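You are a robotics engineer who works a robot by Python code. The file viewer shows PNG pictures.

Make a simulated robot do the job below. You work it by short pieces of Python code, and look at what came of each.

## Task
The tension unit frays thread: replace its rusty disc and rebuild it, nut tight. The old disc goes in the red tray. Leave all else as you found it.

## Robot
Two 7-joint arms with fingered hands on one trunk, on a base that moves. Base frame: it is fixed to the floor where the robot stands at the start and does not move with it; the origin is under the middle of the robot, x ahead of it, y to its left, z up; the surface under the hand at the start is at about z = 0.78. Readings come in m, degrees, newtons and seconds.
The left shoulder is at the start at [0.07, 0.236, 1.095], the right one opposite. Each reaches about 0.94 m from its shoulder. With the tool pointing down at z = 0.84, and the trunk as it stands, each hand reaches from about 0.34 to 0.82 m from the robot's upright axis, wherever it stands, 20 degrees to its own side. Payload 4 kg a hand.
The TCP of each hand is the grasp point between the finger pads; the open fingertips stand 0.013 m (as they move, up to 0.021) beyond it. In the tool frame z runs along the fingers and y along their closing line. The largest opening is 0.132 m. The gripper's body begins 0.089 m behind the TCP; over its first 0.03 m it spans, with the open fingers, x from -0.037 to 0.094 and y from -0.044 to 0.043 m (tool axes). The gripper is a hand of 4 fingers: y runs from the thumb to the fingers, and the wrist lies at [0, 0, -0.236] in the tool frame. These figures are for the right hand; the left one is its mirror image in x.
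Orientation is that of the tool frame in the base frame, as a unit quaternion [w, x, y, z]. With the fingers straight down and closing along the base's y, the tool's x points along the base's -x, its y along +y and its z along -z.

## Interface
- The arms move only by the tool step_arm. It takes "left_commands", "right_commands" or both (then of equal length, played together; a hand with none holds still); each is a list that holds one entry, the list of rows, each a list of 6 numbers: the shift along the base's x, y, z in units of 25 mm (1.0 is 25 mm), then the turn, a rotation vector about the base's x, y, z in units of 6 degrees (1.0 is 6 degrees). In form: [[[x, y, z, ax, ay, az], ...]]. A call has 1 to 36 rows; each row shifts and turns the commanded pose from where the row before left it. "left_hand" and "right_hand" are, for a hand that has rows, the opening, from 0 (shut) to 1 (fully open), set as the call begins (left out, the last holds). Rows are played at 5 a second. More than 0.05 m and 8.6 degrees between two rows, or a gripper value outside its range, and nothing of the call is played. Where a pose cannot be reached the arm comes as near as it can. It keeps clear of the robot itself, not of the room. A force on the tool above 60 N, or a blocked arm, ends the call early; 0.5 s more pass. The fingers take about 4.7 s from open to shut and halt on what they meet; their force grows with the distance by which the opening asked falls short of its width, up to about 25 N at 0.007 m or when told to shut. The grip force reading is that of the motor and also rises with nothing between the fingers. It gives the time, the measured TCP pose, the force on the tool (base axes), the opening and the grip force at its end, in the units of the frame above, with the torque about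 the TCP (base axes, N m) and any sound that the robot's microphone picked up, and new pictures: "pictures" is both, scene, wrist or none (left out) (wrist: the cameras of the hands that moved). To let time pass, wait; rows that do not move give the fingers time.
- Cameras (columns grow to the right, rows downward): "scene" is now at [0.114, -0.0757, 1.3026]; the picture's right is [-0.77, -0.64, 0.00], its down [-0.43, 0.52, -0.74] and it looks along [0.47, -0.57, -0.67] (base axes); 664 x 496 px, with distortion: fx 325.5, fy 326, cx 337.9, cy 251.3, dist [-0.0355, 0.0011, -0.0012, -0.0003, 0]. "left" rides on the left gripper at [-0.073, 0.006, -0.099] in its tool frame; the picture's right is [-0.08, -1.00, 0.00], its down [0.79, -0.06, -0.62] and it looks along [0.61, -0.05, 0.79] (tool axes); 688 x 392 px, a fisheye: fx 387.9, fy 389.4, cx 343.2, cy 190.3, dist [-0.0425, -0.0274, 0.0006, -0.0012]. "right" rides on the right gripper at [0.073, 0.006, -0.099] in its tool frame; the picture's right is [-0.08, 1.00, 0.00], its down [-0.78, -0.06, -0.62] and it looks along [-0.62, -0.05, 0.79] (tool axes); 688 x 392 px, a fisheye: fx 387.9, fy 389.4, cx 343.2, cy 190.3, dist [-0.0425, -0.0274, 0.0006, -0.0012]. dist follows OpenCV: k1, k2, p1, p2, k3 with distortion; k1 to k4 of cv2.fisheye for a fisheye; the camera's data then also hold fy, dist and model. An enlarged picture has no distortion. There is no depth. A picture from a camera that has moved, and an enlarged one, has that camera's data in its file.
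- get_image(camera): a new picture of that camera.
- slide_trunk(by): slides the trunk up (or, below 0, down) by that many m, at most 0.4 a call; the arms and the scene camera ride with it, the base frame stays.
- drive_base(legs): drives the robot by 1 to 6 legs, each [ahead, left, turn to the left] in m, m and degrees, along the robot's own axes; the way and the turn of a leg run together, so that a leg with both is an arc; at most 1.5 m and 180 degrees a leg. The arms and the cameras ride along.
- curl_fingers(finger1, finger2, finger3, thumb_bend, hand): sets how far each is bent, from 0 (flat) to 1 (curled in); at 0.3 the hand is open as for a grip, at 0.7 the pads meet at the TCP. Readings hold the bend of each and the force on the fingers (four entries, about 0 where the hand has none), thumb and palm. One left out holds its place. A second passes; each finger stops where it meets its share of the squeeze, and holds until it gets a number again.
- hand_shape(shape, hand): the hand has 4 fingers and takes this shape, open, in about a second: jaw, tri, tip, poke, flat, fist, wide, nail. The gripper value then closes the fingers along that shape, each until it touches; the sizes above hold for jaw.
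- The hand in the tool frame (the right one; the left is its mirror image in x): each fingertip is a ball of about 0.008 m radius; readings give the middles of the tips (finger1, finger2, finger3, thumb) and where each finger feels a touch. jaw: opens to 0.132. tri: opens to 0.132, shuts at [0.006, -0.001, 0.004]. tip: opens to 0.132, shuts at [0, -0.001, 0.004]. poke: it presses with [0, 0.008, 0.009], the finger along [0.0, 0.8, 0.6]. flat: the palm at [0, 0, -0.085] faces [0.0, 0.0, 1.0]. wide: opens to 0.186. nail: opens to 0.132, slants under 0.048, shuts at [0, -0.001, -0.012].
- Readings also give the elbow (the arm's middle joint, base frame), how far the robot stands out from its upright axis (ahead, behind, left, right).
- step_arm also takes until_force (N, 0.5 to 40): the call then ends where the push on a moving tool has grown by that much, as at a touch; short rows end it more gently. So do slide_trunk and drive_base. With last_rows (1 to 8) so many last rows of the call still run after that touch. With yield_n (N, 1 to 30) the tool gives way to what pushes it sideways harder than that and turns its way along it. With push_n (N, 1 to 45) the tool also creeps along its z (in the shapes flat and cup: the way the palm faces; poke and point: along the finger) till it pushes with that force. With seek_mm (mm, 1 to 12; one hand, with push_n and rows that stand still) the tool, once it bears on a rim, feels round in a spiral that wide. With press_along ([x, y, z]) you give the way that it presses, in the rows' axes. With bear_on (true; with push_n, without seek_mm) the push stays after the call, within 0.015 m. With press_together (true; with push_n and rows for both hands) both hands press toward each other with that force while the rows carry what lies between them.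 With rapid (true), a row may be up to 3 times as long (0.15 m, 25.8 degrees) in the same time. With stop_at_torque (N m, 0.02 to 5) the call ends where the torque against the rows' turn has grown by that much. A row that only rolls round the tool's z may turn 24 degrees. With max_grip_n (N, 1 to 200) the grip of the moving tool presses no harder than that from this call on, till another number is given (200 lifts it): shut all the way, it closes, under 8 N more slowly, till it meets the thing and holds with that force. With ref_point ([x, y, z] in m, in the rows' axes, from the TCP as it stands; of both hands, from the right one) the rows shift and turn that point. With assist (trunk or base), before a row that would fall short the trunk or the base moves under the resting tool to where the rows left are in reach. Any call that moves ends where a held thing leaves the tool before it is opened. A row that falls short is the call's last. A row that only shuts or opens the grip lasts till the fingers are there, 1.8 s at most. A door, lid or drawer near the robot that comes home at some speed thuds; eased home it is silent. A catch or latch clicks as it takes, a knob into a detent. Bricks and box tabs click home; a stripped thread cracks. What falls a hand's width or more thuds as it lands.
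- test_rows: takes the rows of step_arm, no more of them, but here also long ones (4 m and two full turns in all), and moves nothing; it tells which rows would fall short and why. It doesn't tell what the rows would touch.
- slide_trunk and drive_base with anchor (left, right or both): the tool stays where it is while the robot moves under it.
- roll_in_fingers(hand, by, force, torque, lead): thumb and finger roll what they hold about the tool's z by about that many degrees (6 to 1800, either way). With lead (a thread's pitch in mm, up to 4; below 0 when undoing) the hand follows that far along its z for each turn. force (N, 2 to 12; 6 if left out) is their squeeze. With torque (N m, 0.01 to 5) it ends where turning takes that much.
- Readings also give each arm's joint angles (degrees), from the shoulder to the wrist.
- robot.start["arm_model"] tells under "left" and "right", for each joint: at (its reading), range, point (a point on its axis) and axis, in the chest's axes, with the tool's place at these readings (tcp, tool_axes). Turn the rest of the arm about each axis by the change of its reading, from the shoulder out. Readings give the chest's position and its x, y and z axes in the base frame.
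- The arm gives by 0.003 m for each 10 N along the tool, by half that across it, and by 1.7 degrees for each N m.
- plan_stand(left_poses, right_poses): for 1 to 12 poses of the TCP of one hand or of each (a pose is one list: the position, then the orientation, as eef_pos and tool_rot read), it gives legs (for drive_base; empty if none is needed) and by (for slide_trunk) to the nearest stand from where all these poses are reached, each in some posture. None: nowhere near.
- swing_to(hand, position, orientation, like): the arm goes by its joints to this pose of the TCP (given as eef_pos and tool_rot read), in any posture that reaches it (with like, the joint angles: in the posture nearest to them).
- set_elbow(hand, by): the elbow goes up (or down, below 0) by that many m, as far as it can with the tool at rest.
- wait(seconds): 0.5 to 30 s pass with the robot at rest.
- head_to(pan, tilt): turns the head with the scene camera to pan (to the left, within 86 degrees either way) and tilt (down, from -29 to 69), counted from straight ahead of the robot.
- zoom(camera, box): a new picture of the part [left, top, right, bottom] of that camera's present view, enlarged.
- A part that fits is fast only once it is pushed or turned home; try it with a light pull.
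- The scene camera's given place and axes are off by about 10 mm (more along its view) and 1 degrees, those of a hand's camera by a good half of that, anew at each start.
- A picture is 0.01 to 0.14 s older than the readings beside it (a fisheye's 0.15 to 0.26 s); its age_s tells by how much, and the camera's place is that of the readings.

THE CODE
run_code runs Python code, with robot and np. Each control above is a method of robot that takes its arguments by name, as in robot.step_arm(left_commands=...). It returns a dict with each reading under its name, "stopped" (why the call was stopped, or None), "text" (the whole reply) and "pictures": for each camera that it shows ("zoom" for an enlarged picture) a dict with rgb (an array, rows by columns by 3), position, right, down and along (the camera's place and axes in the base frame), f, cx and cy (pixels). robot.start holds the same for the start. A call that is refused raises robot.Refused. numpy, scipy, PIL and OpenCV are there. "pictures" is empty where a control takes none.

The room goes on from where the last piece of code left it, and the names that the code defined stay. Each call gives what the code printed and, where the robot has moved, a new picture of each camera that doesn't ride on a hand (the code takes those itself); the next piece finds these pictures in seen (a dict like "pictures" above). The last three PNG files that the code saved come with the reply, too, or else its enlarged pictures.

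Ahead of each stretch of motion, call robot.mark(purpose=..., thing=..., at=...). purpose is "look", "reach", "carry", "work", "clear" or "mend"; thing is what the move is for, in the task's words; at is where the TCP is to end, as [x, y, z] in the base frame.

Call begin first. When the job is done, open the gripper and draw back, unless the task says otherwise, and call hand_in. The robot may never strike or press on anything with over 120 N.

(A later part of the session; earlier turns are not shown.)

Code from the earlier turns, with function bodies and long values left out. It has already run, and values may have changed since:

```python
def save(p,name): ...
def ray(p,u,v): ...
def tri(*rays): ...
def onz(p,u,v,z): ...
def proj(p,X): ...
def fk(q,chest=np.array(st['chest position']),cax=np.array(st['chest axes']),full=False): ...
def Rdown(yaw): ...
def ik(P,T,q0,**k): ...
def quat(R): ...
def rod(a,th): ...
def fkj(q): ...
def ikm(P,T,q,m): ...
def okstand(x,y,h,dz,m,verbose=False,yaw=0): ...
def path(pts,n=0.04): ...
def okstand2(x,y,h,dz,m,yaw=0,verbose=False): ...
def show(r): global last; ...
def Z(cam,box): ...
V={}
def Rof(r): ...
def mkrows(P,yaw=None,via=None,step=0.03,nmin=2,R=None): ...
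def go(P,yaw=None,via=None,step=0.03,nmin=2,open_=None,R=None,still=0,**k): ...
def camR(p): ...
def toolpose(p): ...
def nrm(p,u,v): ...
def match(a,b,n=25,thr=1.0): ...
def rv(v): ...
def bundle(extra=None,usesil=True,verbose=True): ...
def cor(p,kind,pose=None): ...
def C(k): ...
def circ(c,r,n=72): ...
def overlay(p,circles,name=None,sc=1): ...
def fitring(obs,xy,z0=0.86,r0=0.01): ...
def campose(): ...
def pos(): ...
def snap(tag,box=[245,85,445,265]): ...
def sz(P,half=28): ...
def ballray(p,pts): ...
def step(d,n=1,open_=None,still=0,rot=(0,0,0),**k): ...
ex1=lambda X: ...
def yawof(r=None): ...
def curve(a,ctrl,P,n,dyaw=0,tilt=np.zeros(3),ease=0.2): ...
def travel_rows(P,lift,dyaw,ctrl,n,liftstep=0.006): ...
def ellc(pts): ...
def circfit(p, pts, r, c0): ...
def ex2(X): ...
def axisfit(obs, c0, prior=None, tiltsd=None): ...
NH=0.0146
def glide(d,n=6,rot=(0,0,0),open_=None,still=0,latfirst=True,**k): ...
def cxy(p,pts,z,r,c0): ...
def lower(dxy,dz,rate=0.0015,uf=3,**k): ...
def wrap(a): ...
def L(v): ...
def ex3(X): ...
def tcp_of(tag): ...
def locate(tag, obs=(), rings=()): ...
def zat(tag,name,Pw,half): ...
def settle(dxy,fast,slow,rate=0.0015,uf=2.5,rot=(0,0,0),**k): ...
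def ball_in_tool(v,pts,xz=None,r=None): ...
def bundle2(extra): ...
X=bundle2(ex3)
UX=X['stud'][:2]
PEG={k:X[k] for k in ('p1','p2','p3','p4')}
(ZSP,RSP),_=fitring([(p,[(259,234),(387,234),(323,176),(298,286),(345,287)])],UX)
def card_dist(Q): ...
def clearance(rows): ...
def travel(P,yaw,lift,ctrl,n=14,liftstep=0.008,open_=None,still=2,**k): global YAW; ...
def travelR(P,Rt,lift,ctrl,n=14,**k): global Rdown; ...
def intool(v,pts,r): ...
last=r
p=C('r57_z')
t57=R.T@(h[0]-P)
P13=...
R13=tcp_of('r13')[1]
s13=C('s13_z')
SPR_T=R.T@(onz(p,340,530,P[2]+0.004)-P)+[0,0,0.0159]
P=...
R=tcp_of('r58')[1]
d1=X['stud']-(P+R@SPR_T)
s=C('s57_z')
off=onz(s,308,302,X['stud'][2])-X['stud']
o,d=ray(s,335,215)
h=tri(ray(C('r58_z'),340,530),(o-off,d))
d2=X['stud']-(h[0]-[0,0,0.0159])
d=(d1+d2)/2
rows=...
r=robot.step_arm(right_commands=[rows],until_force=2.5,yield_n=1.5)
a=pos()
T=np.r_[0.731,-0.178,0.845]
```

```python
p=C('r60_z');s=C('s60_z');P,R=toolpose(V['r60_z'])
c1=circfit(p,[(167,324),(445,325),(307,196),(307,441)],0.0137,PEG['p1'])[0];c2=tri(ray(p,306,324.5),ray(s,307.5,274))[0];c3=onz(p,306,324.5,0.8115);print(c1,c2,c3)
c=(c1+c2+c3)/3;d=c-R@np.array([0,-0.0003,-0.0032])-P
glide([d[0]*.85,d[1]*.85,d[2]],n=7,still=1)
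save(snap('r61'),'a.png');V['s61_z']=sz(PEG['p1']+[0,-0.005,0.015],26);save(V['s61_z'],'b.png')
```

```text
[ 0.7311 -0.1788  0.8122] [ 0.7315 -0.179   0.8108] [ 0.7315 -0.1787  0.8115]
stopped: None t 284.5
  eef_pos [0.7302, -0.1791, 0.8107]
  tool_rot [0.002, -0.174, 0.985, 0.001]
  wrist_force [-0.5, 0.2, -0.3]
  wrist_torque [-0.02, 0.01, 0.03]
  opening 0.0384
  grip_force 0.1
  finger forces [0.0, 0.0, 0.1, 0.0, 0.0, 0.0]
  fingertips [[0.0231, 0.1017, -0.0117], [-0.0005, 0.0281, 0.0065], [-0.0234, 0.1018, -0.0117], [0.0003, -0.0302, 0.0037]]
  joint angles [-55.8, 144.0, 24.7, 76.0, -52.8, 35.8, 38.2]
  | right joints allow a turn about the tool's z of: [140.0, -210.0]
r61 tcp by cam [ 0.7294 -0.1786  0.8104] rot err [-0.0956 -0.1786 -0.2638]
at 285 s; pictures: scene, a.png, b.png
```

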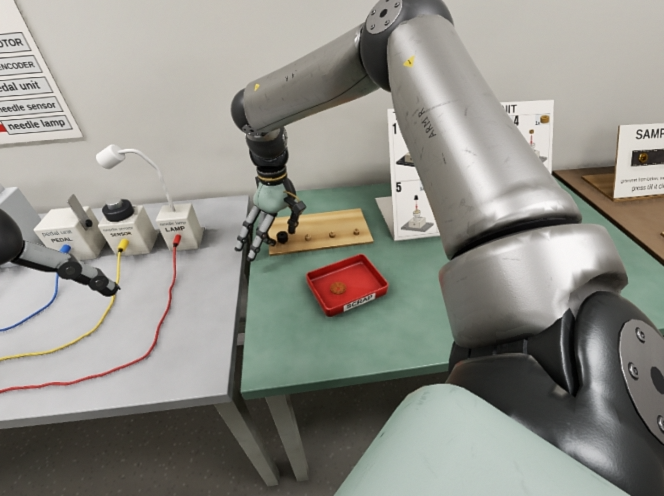

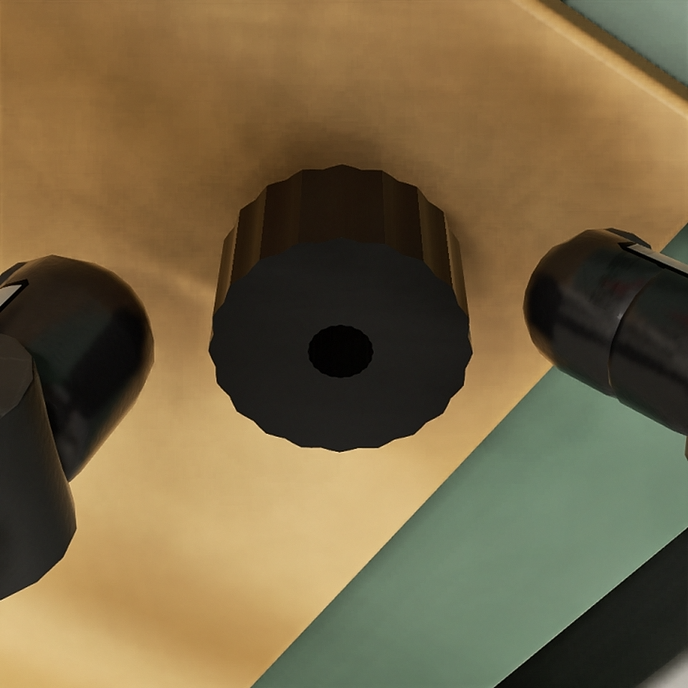

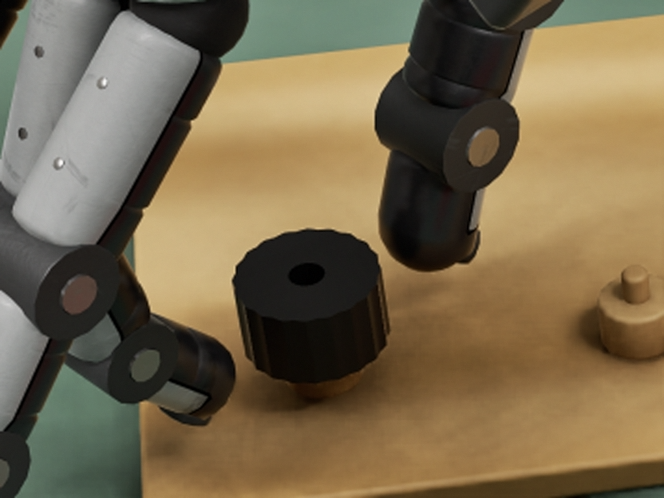

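```python
now=intool('r61_z',[(208,350),(473,351),(341,239),(340,452)],0.0137);P,R=toolpose(V['r61_z']);n2=R.T@(onz(C('r61_z'),340.5,351,0.8115)-P);print(now,n2)
d=R@((now+n2)/2-np.array([0,-0.0002,-0.0032]));print(d);assert np.linalg.norm(d)<0.003
step(d*0.8,n=2)
step([0,0,0],n=1,open_=0,still=1,max_grip_n=7)
save(snap('r62'),'c.png')
assert 0.018<last['right_opening']<0.026
robot.mark(purpose='carry',thing='nut',at=L([*UX,0.885]))
step([0,0,0.016],n=4)
save(snap('r63'),'a.png');save(sz(PEG['p1']+[0,-0.005,0.015],26),'b.png')
```

```text
[ 0.0002  0.0005 -0.0005] [ 0.0009  0.0005 -0.0011]
[-0.0007  0.0005 -0.0024]
stopped: None t 285.0
  eef_pos [0.7308, -0.1798, 0.81]
  tool_rot [0.002, -0.174, 0.985, 0.001]
  wrist_force [-0.6, 0.1, -0.2]
  wrist_torque [0.04, 0.0, -0.02]
  opening 0.0384
  grip_force 0.1
  finger forces [0.1, 0.1, 0.0, 0.0, 0.0, 0.0]
  fingertips [[0.0231, 0.1017, -0.0117], [-0.0005, 0.0281, 0.0065], [-0.0234, 0.1018, -0.0117], [0.0003, -0.0302, 0.0037]]
  joint angles [-56.0, 144.1, 24.7, 75.8, -52.6, 35.8, 38.3]
  | right joints allow a turn about the tool's z of: [140.0, -210.0]
stopped: None t 286.7
  eef_pos [0.7301, -0.1799, 0.809]
  tool_rot [0.002, -0.174, 0.985, 0.001]
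  wrist_force [-0.3, -0.5, -0.4]
  wrist_torque [-0.01, 0.0, 0.0]
  opening 0.0194
  grip_force 6.9
  finger forces [0.0, 6.9, 0.0, 0.0, 6.9, 0.0]
  fingertips [[0.0234, 0.0875, -0.0017], [0.0001, 0.0178, 0.0066], [-0.0223, 0.0897, -0.0031], [0.0001, -0.0198, 0.004]]
  joint angles [-56.0, 144.0, 24.7, 75.8, -52.6, 35.8, 38.2]
  | right_mean force: [0.08, 0.0, 0.11] | right_touch: [-, [0.0, 0.0125, 0.006], -, [0.0001, -0.0121, 0.0042]] | right joints allow a turn about the tool's z of: [140.0, -210.0]
r62 tcp by cam [ 0.7305 -0.1788  0.8086] rot err [-0.0594 -0.1607 -0.1248]
stopped: None t 287.9
  eef_pos [0.73, -0.1775, 0.8265]
  tool_rot [0.003, -0.174, 0.985, 0.001]
  wrist_force [0.2, -0.8, 0.4]
  wrist_torque [-0.01, 0.02, -0.01]
  opening 0.0196
  grip_force 7.0
  finger forces [0.0, 7.5, 0.0, 0.0, 7.6, 0.1]
  fingertips [[0.0227, 0.0778, 0.003], [0.0008, 0.0177, 0.0053], [-0.0223, 0.0789, 0.0035], [0.0001, -0.0198, 0.004]]
  joint angles [-54.1, 144.4, 24.3, 76.0, -53.8, 37.0, 37.7]
  | right_touch: [-, [-0.0006, 0.0128, 0.0053], -, [-0.0005, -0.0126, 0.004]] | right joints allow a turn about the tool's z of: [140.0, -210.0]
r63 tcp by cam [ 0.7306 -0.1794  0.8255] rot err [-0.0219 -0.1845 -0.215 ]
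at 288 s; pictures: scene, c.png, a.png, b.png
```

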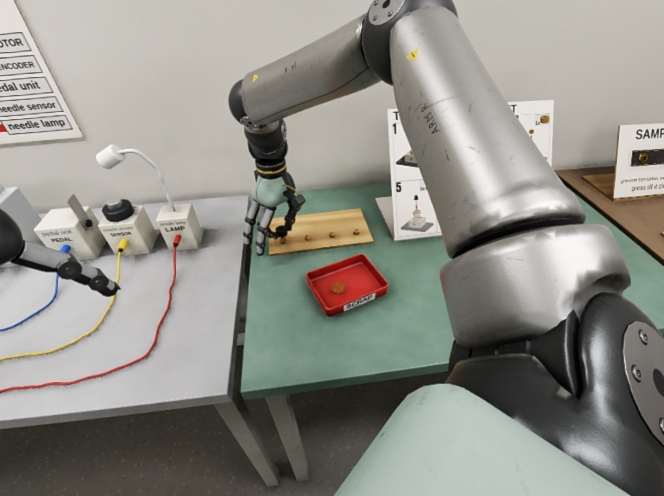

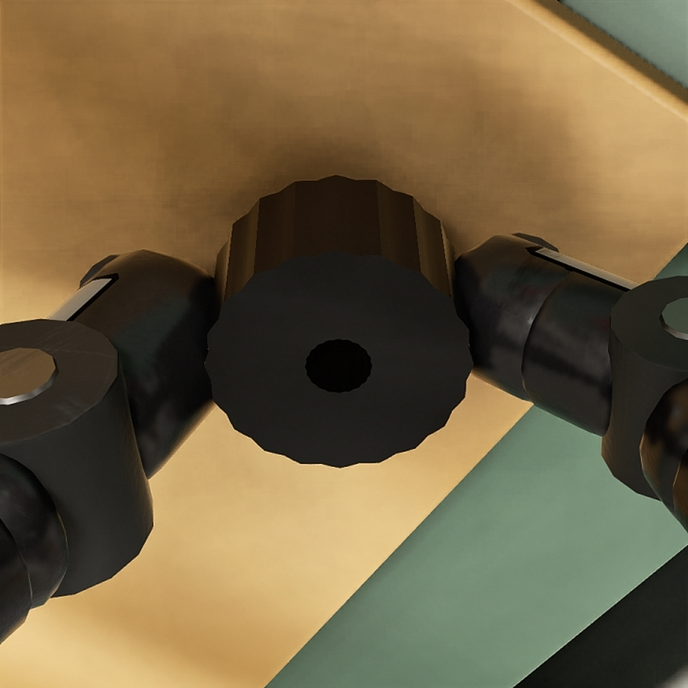

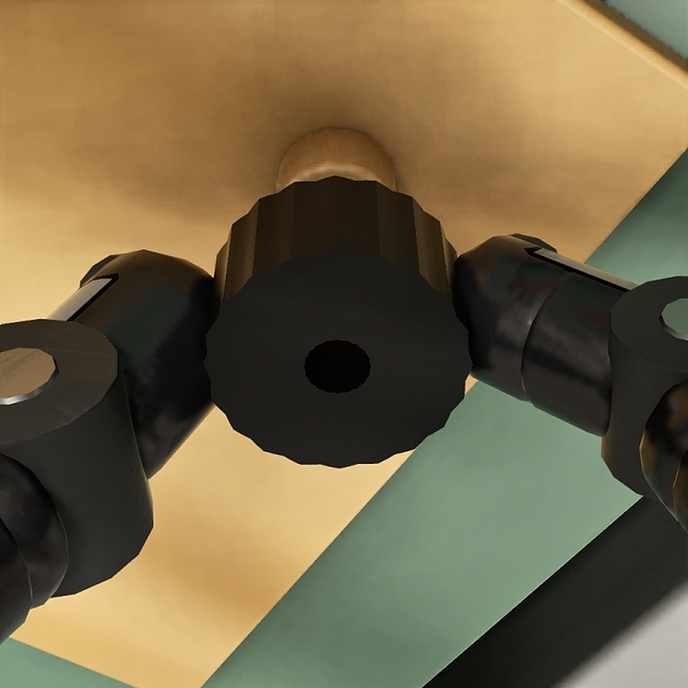

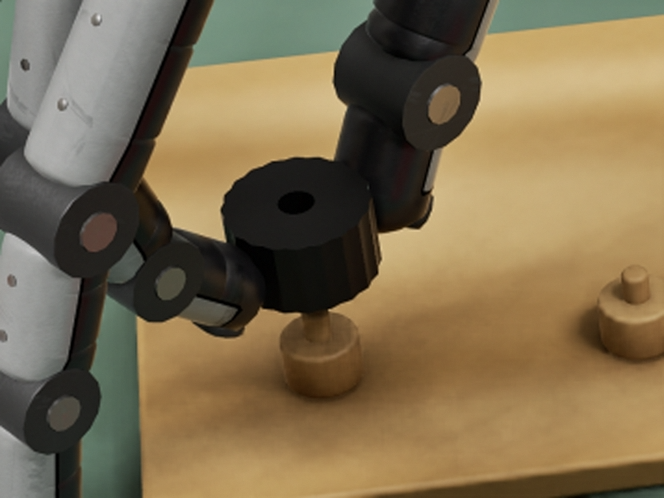

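```python
a=pos();T=np.r_[UX,0.918]
travel(T,-30,0.008,[a+[-0.03,-0.01,0.09],[*(UX+[0.04,0.07]),0.95]],n=19,still=3)
save(snap('r64'),'a.png');V['r64_w']=Z('right',[245,15,485,195]);save(V['r64_w'],'b.png');V['s64_z']=sz([*UX,0.89],24);save(V['s64_z'],'c.png')
```

```text
card clearance 0.117
stopped: None t 292.6
  eef_pos [0.4164, -0.5086, 0.9188]
  tool_rot [-0.001, 0.257, 0.966, 0.001]
  wrist_force [-1.1, 0.4, -0.4]
  wrist_torque [0.02, -0.03, 0.0]
  opening 0.0196
  grip_force 6.6
  finger forces [0.1, 7.5, 0.1, 0.0, 7.5, 0.1]
  fingertips [[0.0227, 0.0778, 0.003], [0.0008, 0.0177, 0.0053], [-0.0223, 0.0789, 0.0035], [0.0001, -0.0198, 0.004]]
  joint angles [37.4, 136.7, -52.2, 114.7, -70.0, 30.1, 47.5]
  | right_mean force: [0.22, -0.24, -0.49] | right_touch: [-, [-0.0005, 0.0129, 0.0044], -, [-0.0007, -0.0125, 0.0035]] | right joints allow a turn about the tool's z of: [120.0, -220.0]
r64 tcp by cam [ 0.417  -0.5081  0.9185] rot err [0.0297 0.1959 0.144 ]
at 293 s; pictures: scene, a.png, b.png, c.png
```

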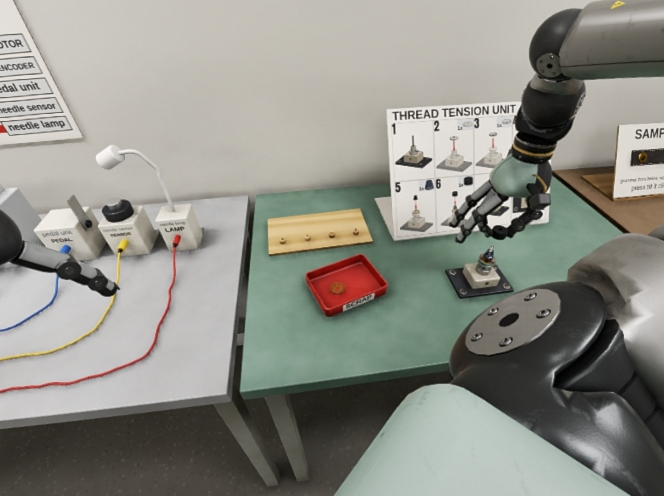

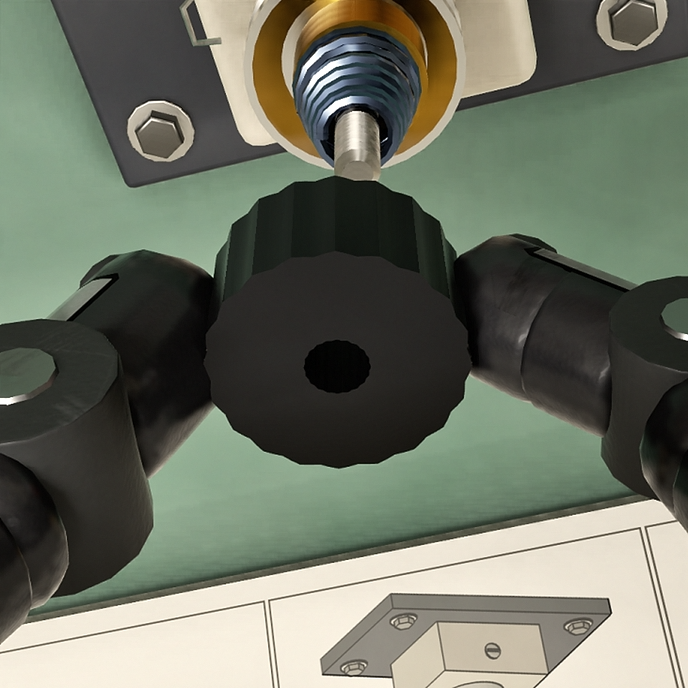

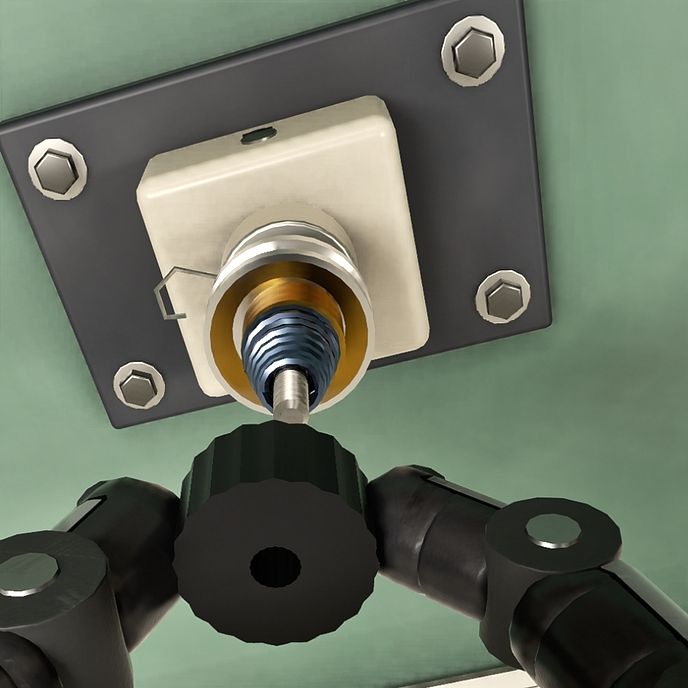

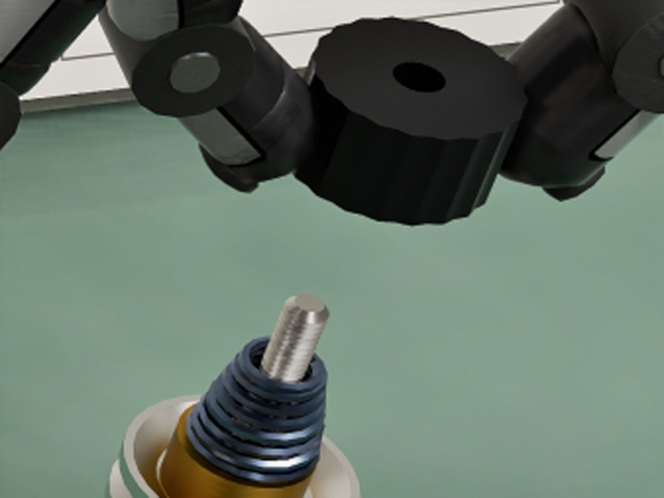

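```python
P=locate('r64',[('r64_w',X['wA'],58,169),('r64_w',X['wB'],472.5,51),('r64_w',X['wC'],139,385.5),('r64_w',X['wD'],503,296.5),('r64_z',X['stud'],357.5,178)]);R=tcp_of('r64')[1]
p=C('r64_z');s=C('s64_z');off64=onz(s,308,303,X['stud'][2])-X['stud'];o,d=ray(s,419,76.5)
h=tri(ray(p,337.5,366.5),(o-off64,d));print('top tri',R.T@(h[0]-P),h[1])
top=[(204,362),(212,396),(230,424),(260,449),(298,463),(339,468),(379,463),(416,448),(447,424),(465,395),(471,362),(336,251),(298,256),(375,255)];bot=[(336,176),(296,181),(376,181),(260,196),(413,196)]
c,n=axisfit([(p,0,0.0137,top,1e-4),(p,NH,0.0137,bot,1e-4),(p,0,0,[(337.5,366.5)],1e-4)],P);print(R.T@(c-P))
NT=R.T@(onz(p,337.5,366.5,(c[2]+h[0][2])/2)-P);NB=NT-NH*R.T@n;print(NT,NB)
d=X['stud']+[0,0,0.004]-(P+R@NB);print(d)
glide([d[0]*.75,d[1]*.75,d[2]],n=7,still=2)
save(snap('r65'),'a.png');V['r65_w']=Z('right',[245,15,485,195]);save(V['r65_w'],'b.png');V['s65_z']=sz([*UX,0.89],24);save(V['s65_z'],'c.png')
```

```text
r64 corr [-0.2112 -1.2802 -0.985  -0.8223 -0.1986 -1.1168] max res 1.73 tcp [ 0.4163 -0.5083  0.9174]
top tri [ 0.0015  0.0003 -0.0048] [5.836147609510298e-05, 5.83614760949808e-05]
top [ 0.4154 -0.5075  0.9217] tilt deg [ 1.004  -0.1107] rms 1.06 sd [0.1  0.08 0.16 0.34 0.44]
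[ 0.0012  0.0003 -0.0043]
[ 0.0014  0.0003 -0.0045] [0.0016 0.0002 0.0101]
[ 0.0018  0.0015 -0.0228]
stopped: None t 294.7
  eef_pos [0.4171, -0.5067, 0.8946]
  tool_rot [-0.001, 0.257, 0.967, 0.001]
  wrist_force [-0.2, -0.3, 0.1]
  wrist_torque [0.0, -0.01, -0.01]
  opening 0.0196
  grip_force 6.8
  finger forces [0.0, 7.4, 0.1, 0.1, 7.5, 0.0]
  fingertips [[0.0227, 0.0778, 0.003], [0.0008, 0.0177, 0.0053], [-0.0223, 0.0789, 0.0035], [0.0001, -0.0198, 0.004]]
  joint angles [38.4, 135.0, -55.2, 115.9, -68.0, 27.0, 48.8]
  | right_mean force: [0.18, -0.04, -0.18] | right_touch: [-, [0.0001, 0.0136, 0.0039], -, [-0.0006, -0.013, 0.0036]] | right joints allow a turn about the tool's z of: [120.0, -230.0]
r65 tcp by cam [ 0.417  -0.5056  0.894 ] rot err [0.0851 0.1886 0.1649]
at 295 s; pictures: scene, a.png, b.png, c.png
```

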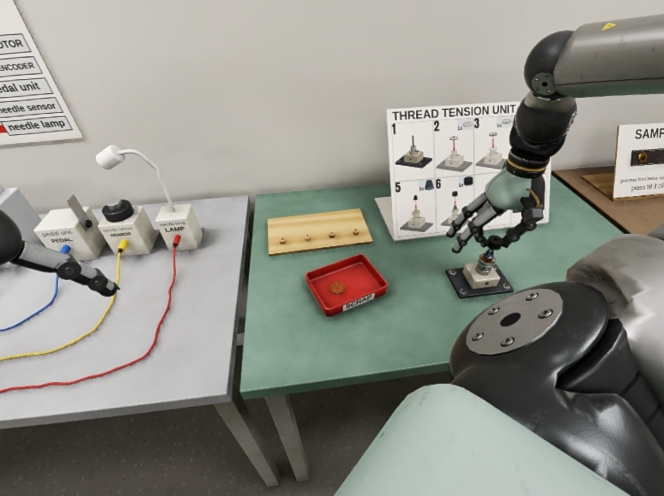

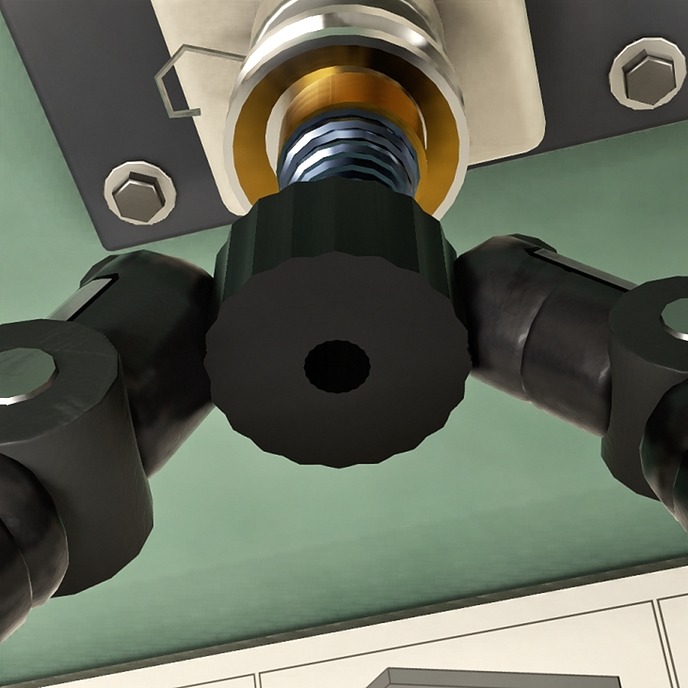

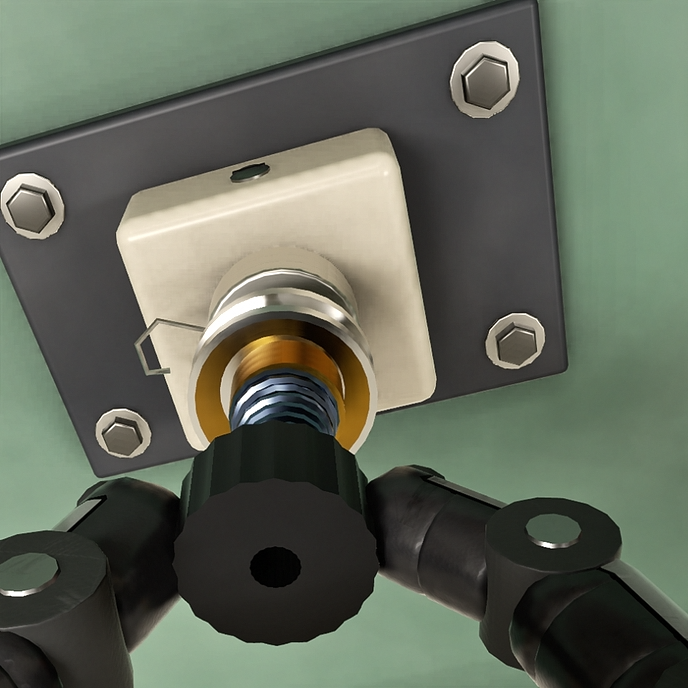

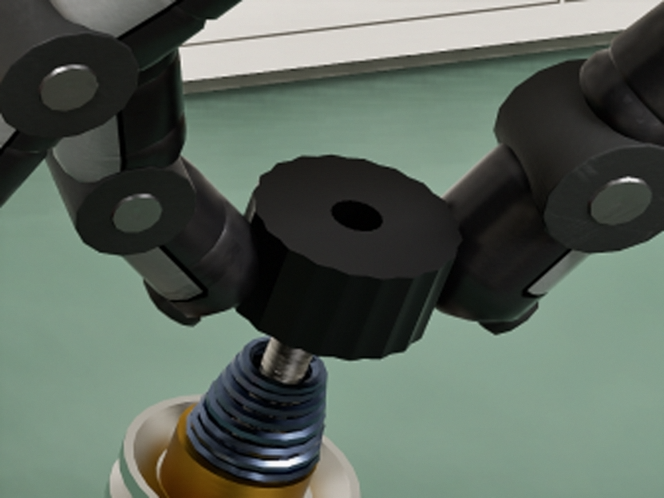

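```python
P=locate('r65',[('r65_w',X['wA'],32,206),('r65_w',X['wB'],484.5,79.5),('r65_w',X['wC'],124,433.5),('r65_w',X['wD'],515.5,341)]);R=tcp_of('r65')[1]
d1=X['stud']-(P+R@NB);o,d=ray(C('s64_z'),357.5,215.5)
h=tri(ray(C('r65_z'),337.5,366.5),(o-off64,d));d2=X['stud']-(h[0]-NH*n);print(d1,d2,h[1]);d=(d1+d2)/2
assert np.linalg.norm(d[:2])<0.003 and d[2]<-0.001
rows=[L([d[0]*.45/0.025,d[1]*.45/0.025,-0.0003/0.025,0,0,0])]*2+[[0,0,-0.0012/0.025,0,0,0]]*10
r=robot.step_arm(right_commands=[rows],until_force=3);show(r)
save(snap('r66'),'a.png');V['r66_w']=Z('right',[245,15,485,195]);save(V['r66_w'],'b.png');V['s66_z']=sz([*UX,0.89],24);save(V['s66_z'],'c.png')
```

```text
r65 corr [-0.4708  0.6875 -1.5628 -0.8393 -0.9256 -0.4494] max res 1.16 tcp [ 0.4161 -0.5067  0.8936]
[ 0.002  -0.0001 -0.003 ] [ 0.0022 -0.0002 -0.0033] [2.3832615109969255e-05, 2.3832615109927316e-05]
stopped: stopped in row 12 (right hand): the force on the tool changed by as much as was asked; the commanded pose now lies on the row's line, as far along as the tool got t 297.7
  eef_pos [0.419, -0.5053, 0.8847]
  tool_rot [-0.002, 0.257, 0.967, 0.0]
  wrist_force [-0.9, 1.2, 1.6]
  wrist_torque [0.02, 0.03, -0.04]
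  opening 0.0202
  grip_force 7.3
  finger forces [0.1, 7.8, 0.0, 0.0, 8.3, 0.0]
  fingertips [[0.0227, 0.0778, 0.003], [0.0008, 0.0177, 0.0053], [-0.0223, 0.0789, 0.0035], [0.0001, -0.0198, 0.004]]
  joint angles [38.5, 133.9, -56.2, 115.9, -67.2, 25.8, 49.3]
  | right_touch: [-, [0.0004, 0.0132, 0.0046], -, [0.0, -0.0138, 0.0041]] | right joints allow a turn about the tool's z of: [120.0, -230.0] | stopped in row 12 (right hand): the force on the tool changed by as much as was asked; the commanded pose now lies on the row's line, as far along as the tool got
r66 tcp by cam [ 0.4177 -0.5067  0.8841] rot err [0.0708 0.1907 0.1766]
at 298 s; pictures: scene, a.png, b.png, c.png
```

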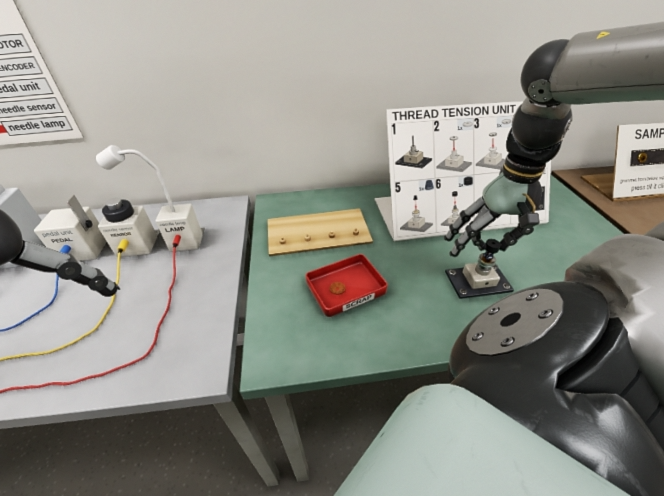

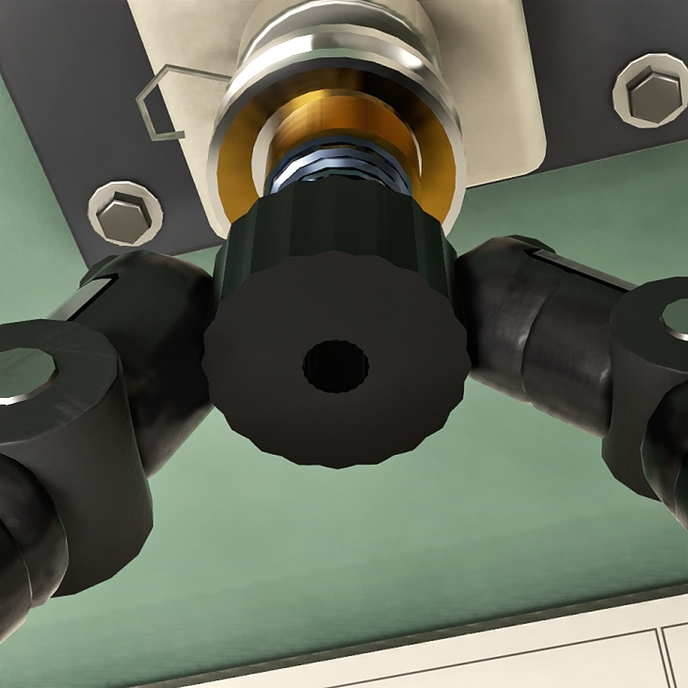

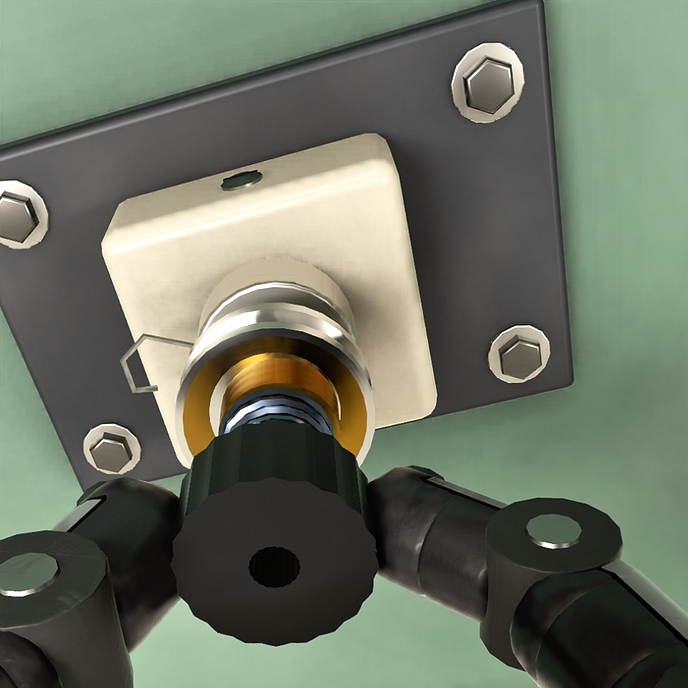

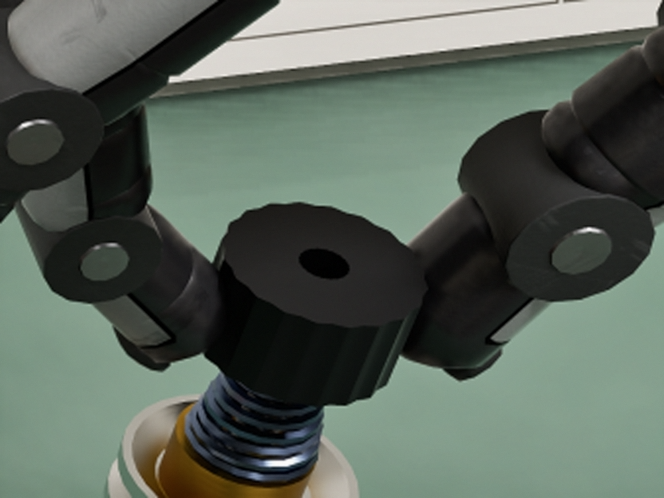

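```python
P=locate('r66',[('r66_w',X['wB'],488,83),('r66_w',X['wC'],112,449),('r66_w',X['wD'],519.5,354)]);R=tcp_of('r66')[1]
o,d=ray(C('s64_z'),324.5,263.5);h=tri(ray(C('r66_z'),336,366.5),(o-off64,d));print('nut top',h,R.T@(np.r_[UX,P[2]]-P))
robot.mark(purpose='work',thing='nut',at=L([*UX,0.8795]))
REF=np.array([0.0011,0.0001,0])
step([0,0,0],n=13,rot=(0,0,-104),ref_point=L(R@REF),push_n=3)
save(snap('r67'),'a.png');V['r67_w']=Z('right',[225,0,465,195]);save(V['r67_w'],'b.png');V['s67_z']=sz([*UX,0.89],24);save(V['s67_z'],'c.png')
```

```text
r66 corr [ 0.463   0.0887 -0.4707  0.0867  0.2258 -0.5808] max res 0.73 tcp [ 0.4177 -0.5065  0.8835]
nut top (array([ 0.4166, -0.5057,  0.8881]), [4.321337935484504e-05, 4.321337935477391e-05]) [0.0012 0.0001 0.    ]
stopped: None t 300.7
  eef_pos [0.4173, -0.5063, 0.8846]
  tool_rot [0.001, 0.921, 0.391, -0.002]
  wrist_force [-1.7, -0.1, 3.3]
  wrist_torque [0.03, -0.02, 0.04]
  opening 0.0201
  grip_force 6.6
  finger forces [0.0, 7.8, 0.0, 0.0, 8.7, 0.1]
  fingertips [[0.0227, 0.0778, 0.003], [0.0008, 0.0177, 0.0053], [-0.0223, 0.0789, 0.0035], [0.0001, -0.0198, 0.004]]
  joint angles [47.9, 129.5, -56.7, 115.0, -77.5, 21.9, 151.3]
  | right_touch: [-, [0.0006, 0.0117, 0.0049], -, [-0.0001, -0.013, 0.0034]] | right joints allow a turn about the tool's z of: [20.0, -330.0]
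r67 tcp by cam [ 0.4173 -0.507   0.8831] rot err [  -0.2818    0.0797 -104.0666]
at 301 s; pictures: scene, a.png, b.png, c.png
```

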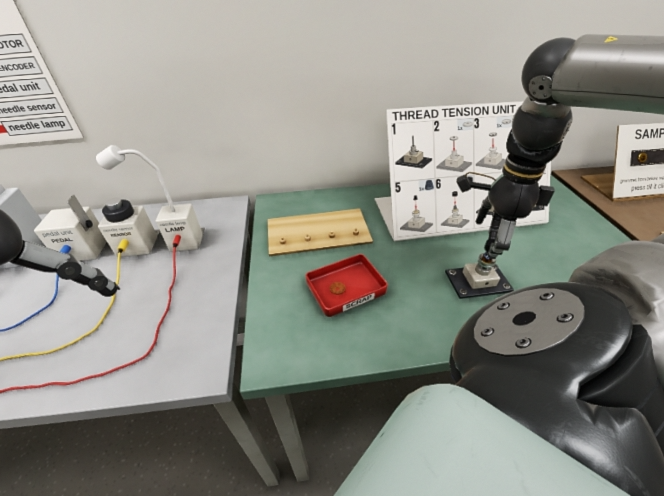

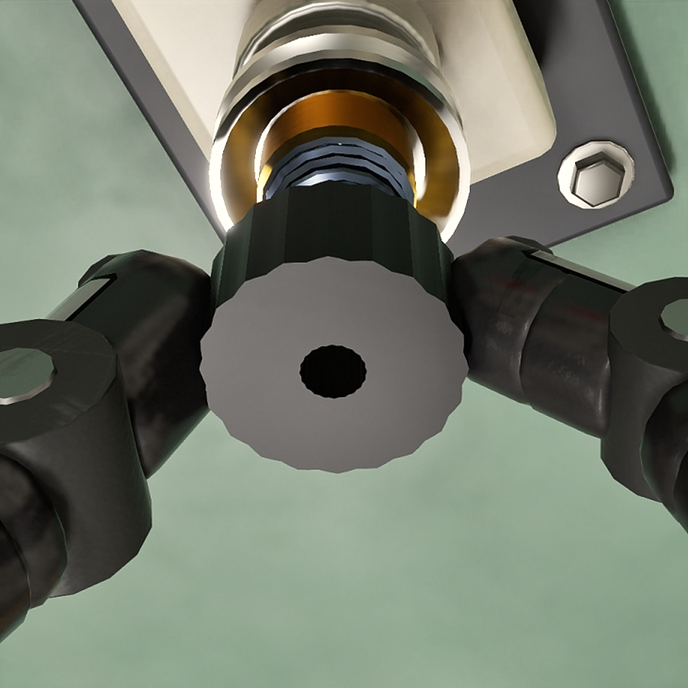

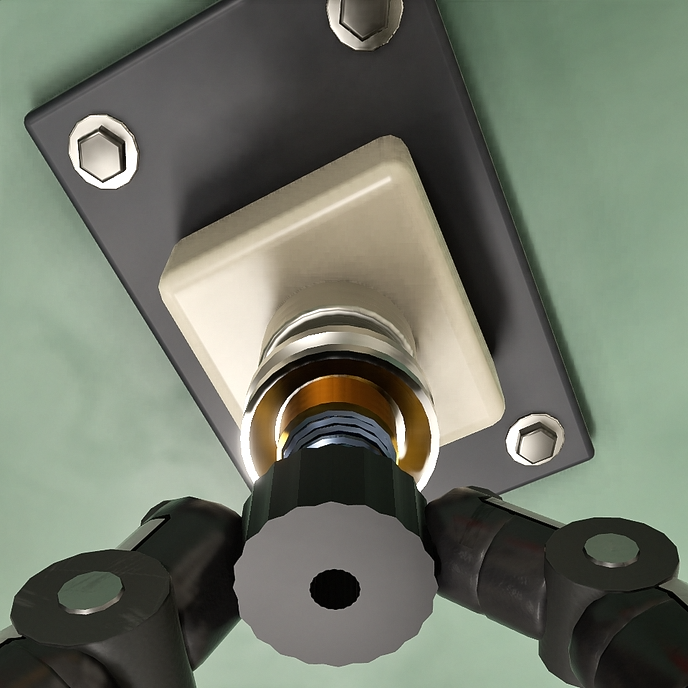

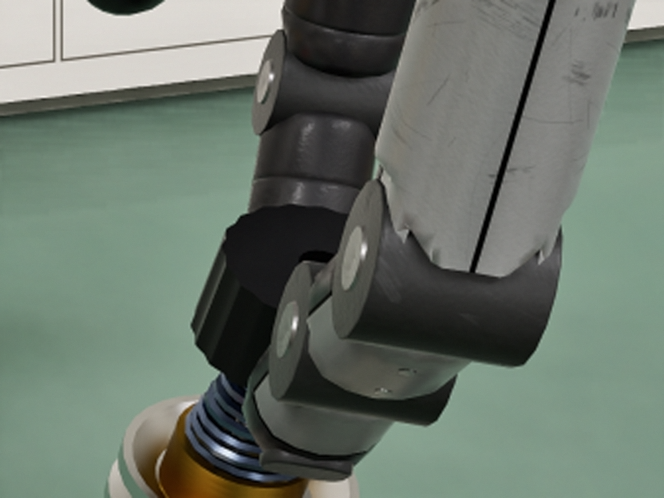

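```python
P=locate('r67',[('r67_w',X['wB'],103.5,151.5),('r67_w',X['wC'],535.5,439)]);d=np.r_[UX,P[2]+0.0008]-P;print(d);assert np.linalg.norm(d)<0.003
step([0,0,0],open_=0.032)
assert last['right_opening']>0.029
rows=[L([*(d*0.85/0.025),0,0,1.0])]+[[0,0,0,0,0,3.625]]*8
r=robot.step_arm(right_commands=[rows],max_grip_n=12);show(r)
save(snap('r68'),'c.png')
r=robot.roll_in_fingers(hand='right',by=720,lead=1.0,force=7,torque=0.12);show(r)
save(snap('r69'),'a.png');V['s69_z']=sz([*UX,0.875]);save(V['s69_z'],'b.png')
```

```text
r67 corr [ 5.8922  2.0337 18.6182 -1.2365  0.1226  0.5025] max res 12.41 tcp [ 0.4168 -0.5074  0.8834]
[-0.      0.0016  0.0008]
stopped: None t 302.2
  eef_pos [0.4171, -0.5057, 0.8831]
  tool_rot [0.001, 0.92, 0.393, -0.002]
  wrist_force [0.5, 0.0, 1.2]
  wrist_torque [-0.03, 0.02, 0.02]
  opening 0.0312
  grip_force 0.1
  finger forces [0.1, 0.0, 0.1, 0.0, 0.0, 0.0]
  fingertips [[0.0232, 0.0979, -0.0082], [0.0003, 0.0239, 0.0048], [-0.0227, 0.0932, -0.0053], [-0.0003, -0.0255, 0.0034]]
  joint angles [47.9, 129.5, -56.8, 115.1, -77.3, 21.8, 151.2]
  | right_mean force: [-0.48, 0.08, 1.39] | right joints allow a turn about the tool's z of: [20.0, -330.0]
stopped: None t 304.5
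  eef_pos [0.4182, -0.5059, 0.8843]
  tool_rot [-0.002, -0.393, 0.919, 0.003]
  wrist_force [0.1, 0.5, 0.3]
  wrist_torque [-0.02, 0.02, -0.04]
  opening 0.0307
  grip_force 0.0
  finger forces [0.0, 0.0, 0.0, 0.0, 0.0, 0.1]
  fingertips [[0.0239, 0.1008, -0.0106], [0.0003, 0.0239, 0.0048], [-0.0227, 0.1015, -0.0104], [-0.0003, -0.0255, 0.0034]]
  joint angles [32.7, 137.0, -56.4, 116.6, -60.5, 28.3, -25.2]
  | right joints allow a turn about the tool's z of: [200.0, -150.0]
r68 tcp by cam [ 0.4194 -0.506   0.8844] rot err [ 0.3481  0.085  76.3265]
stopped: None t 340.6
  eef_pos [0.4173, -0.5059, 0.8796]
  tool_rot [-0.006, 0.919, 0.395, -0.002]
  wrist_force [0.8, -0.5, -0.9]
  wrist_torque [0.0, 0.02, 0.0]
  opening 0.0307
  grip_force 0.1
  finger forces [0.0, 0.1, 0.1, 0.0, 0.1, 0.0]
  fingertips [[0.0227, 0.1, -0.0098], [0.0003, 0.0239, 0.0048], [-0.0235, 0.0981, -0.0078], [0.0002, -0.0254, 0.0037]]
  joint angles [48.3, 129.2, -57.3, 114.6, -77.5, 22.2, 150.5]
  | right_mean force: [0.13, 0.41, 0.1] | fingers rolled: 720.0 | strokes: 5
r69 tcp by cam [ 0.4173 -0.5048  0.8792] rot err [   0.1844    0.7961 -103.6352]
at 341 s; pictures: scene, c.png, a.png, b.png
```

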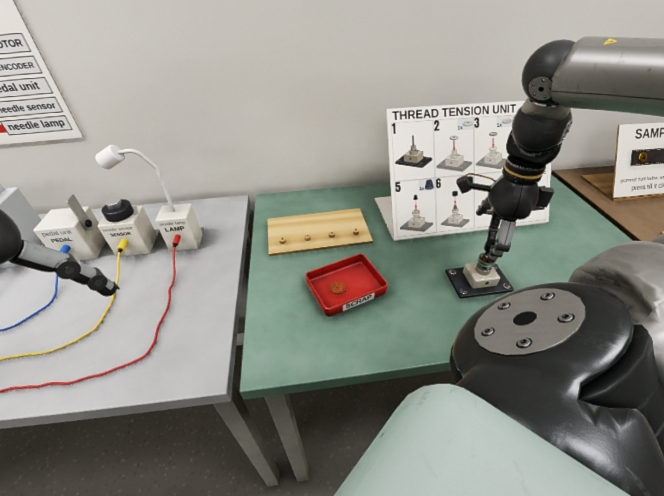

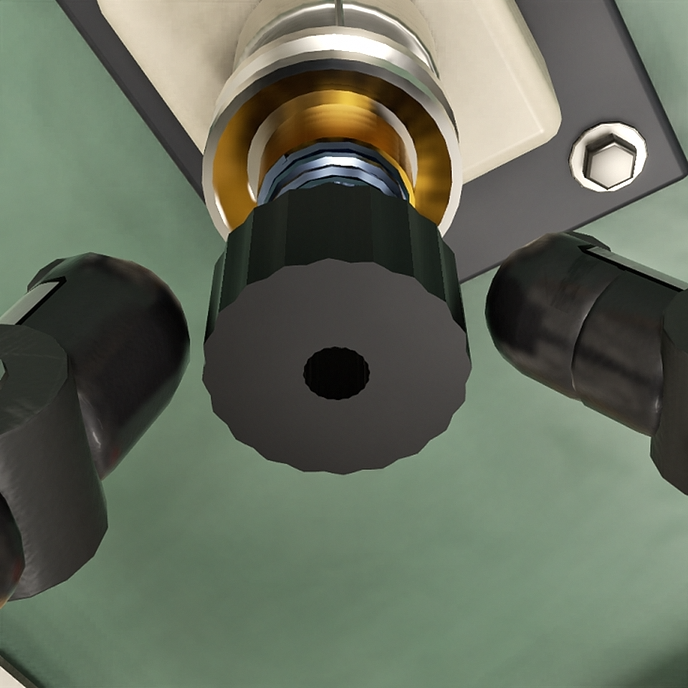

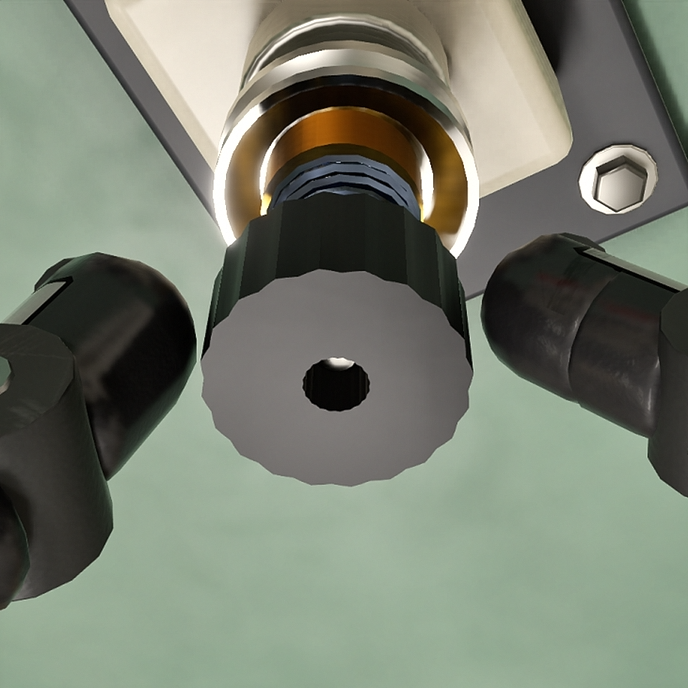

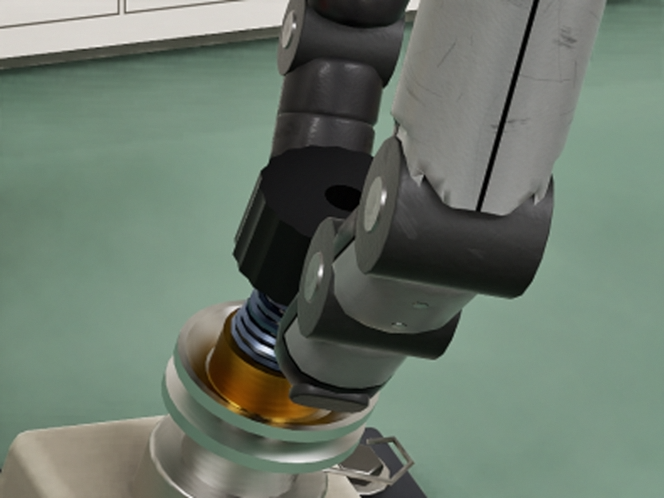

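```python
r=robot.roll_in_fingers(hand='right',by=1080,lead=1.0,force=8,torque=0.15);show(r);print(r['text'][-400:])
save(snap('r70'),'a.png');V['s70_z']=sz([*UX,0.875]);save(V['s70_z'],'b.png');V['s70_unit']=Z('scene',[438,236,522,302]);save(V['s70_unit'],'c.png')
```

```text
stopped: the twist at the wrist rose to the torque asked for t 392.8
  eef_pos [0.4172, -0.5057, 0.8775]
  tool_rot [-0.008, 0.709, 0.705, 0.005]
  wrist_force [0.0, 0.5, -0.5]
  wrist_torque [0.02, 0.04, -0.02]
  opening 0.031
  grip_force 0.1
  finger forces [0.1, 0.0, 0.1, 0.1, 0.0, 0.1]
  fingertips [[0.0232, 0.0976, -0.0079], [0.0003, 0.0239, 0.0048], [-0.0229, 0.1007, -0.0101], [-0.0004, -0.0259, 0.0045]]
  joint angles [44.0, 131.0, -57.7, 115.0, -72.0, 23.9, 108.3]
  | right_mean force: [-0.1, -0.14, 0.07] | fingers rolled: 678.0 | strokes: 6 | stopped: the twist at the wrist rose to the torque asked for
5007, 1.2524]
trunk travel left (down, up): [-0.571, 0.369]
robot x, y, heading: [0.0001, 0.0013, 21.9]
stands out: [0.586, 0.288, 0.311, 0.695]
chest position: [0.0033, -0.0015, 1.0921]
chest axes: [[0.9287, 0.3707, -0.002], [-0.3707, 0.9287, 0.0021], [0.0026, -0.0012, 1.0]]
head pan, tilt: [-50.4, 41.9]
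fingers rolled: 678.0
strokes: 6
stopped: the twist at the wrist rose to the torque asked for
r70 tcp by cam [ 0.4187 -0.5046  0.8766] rot err [  0.8657   0.8416 -60.3832]
at 393 s; pictures: scene, a.png, b.png, c.png
```

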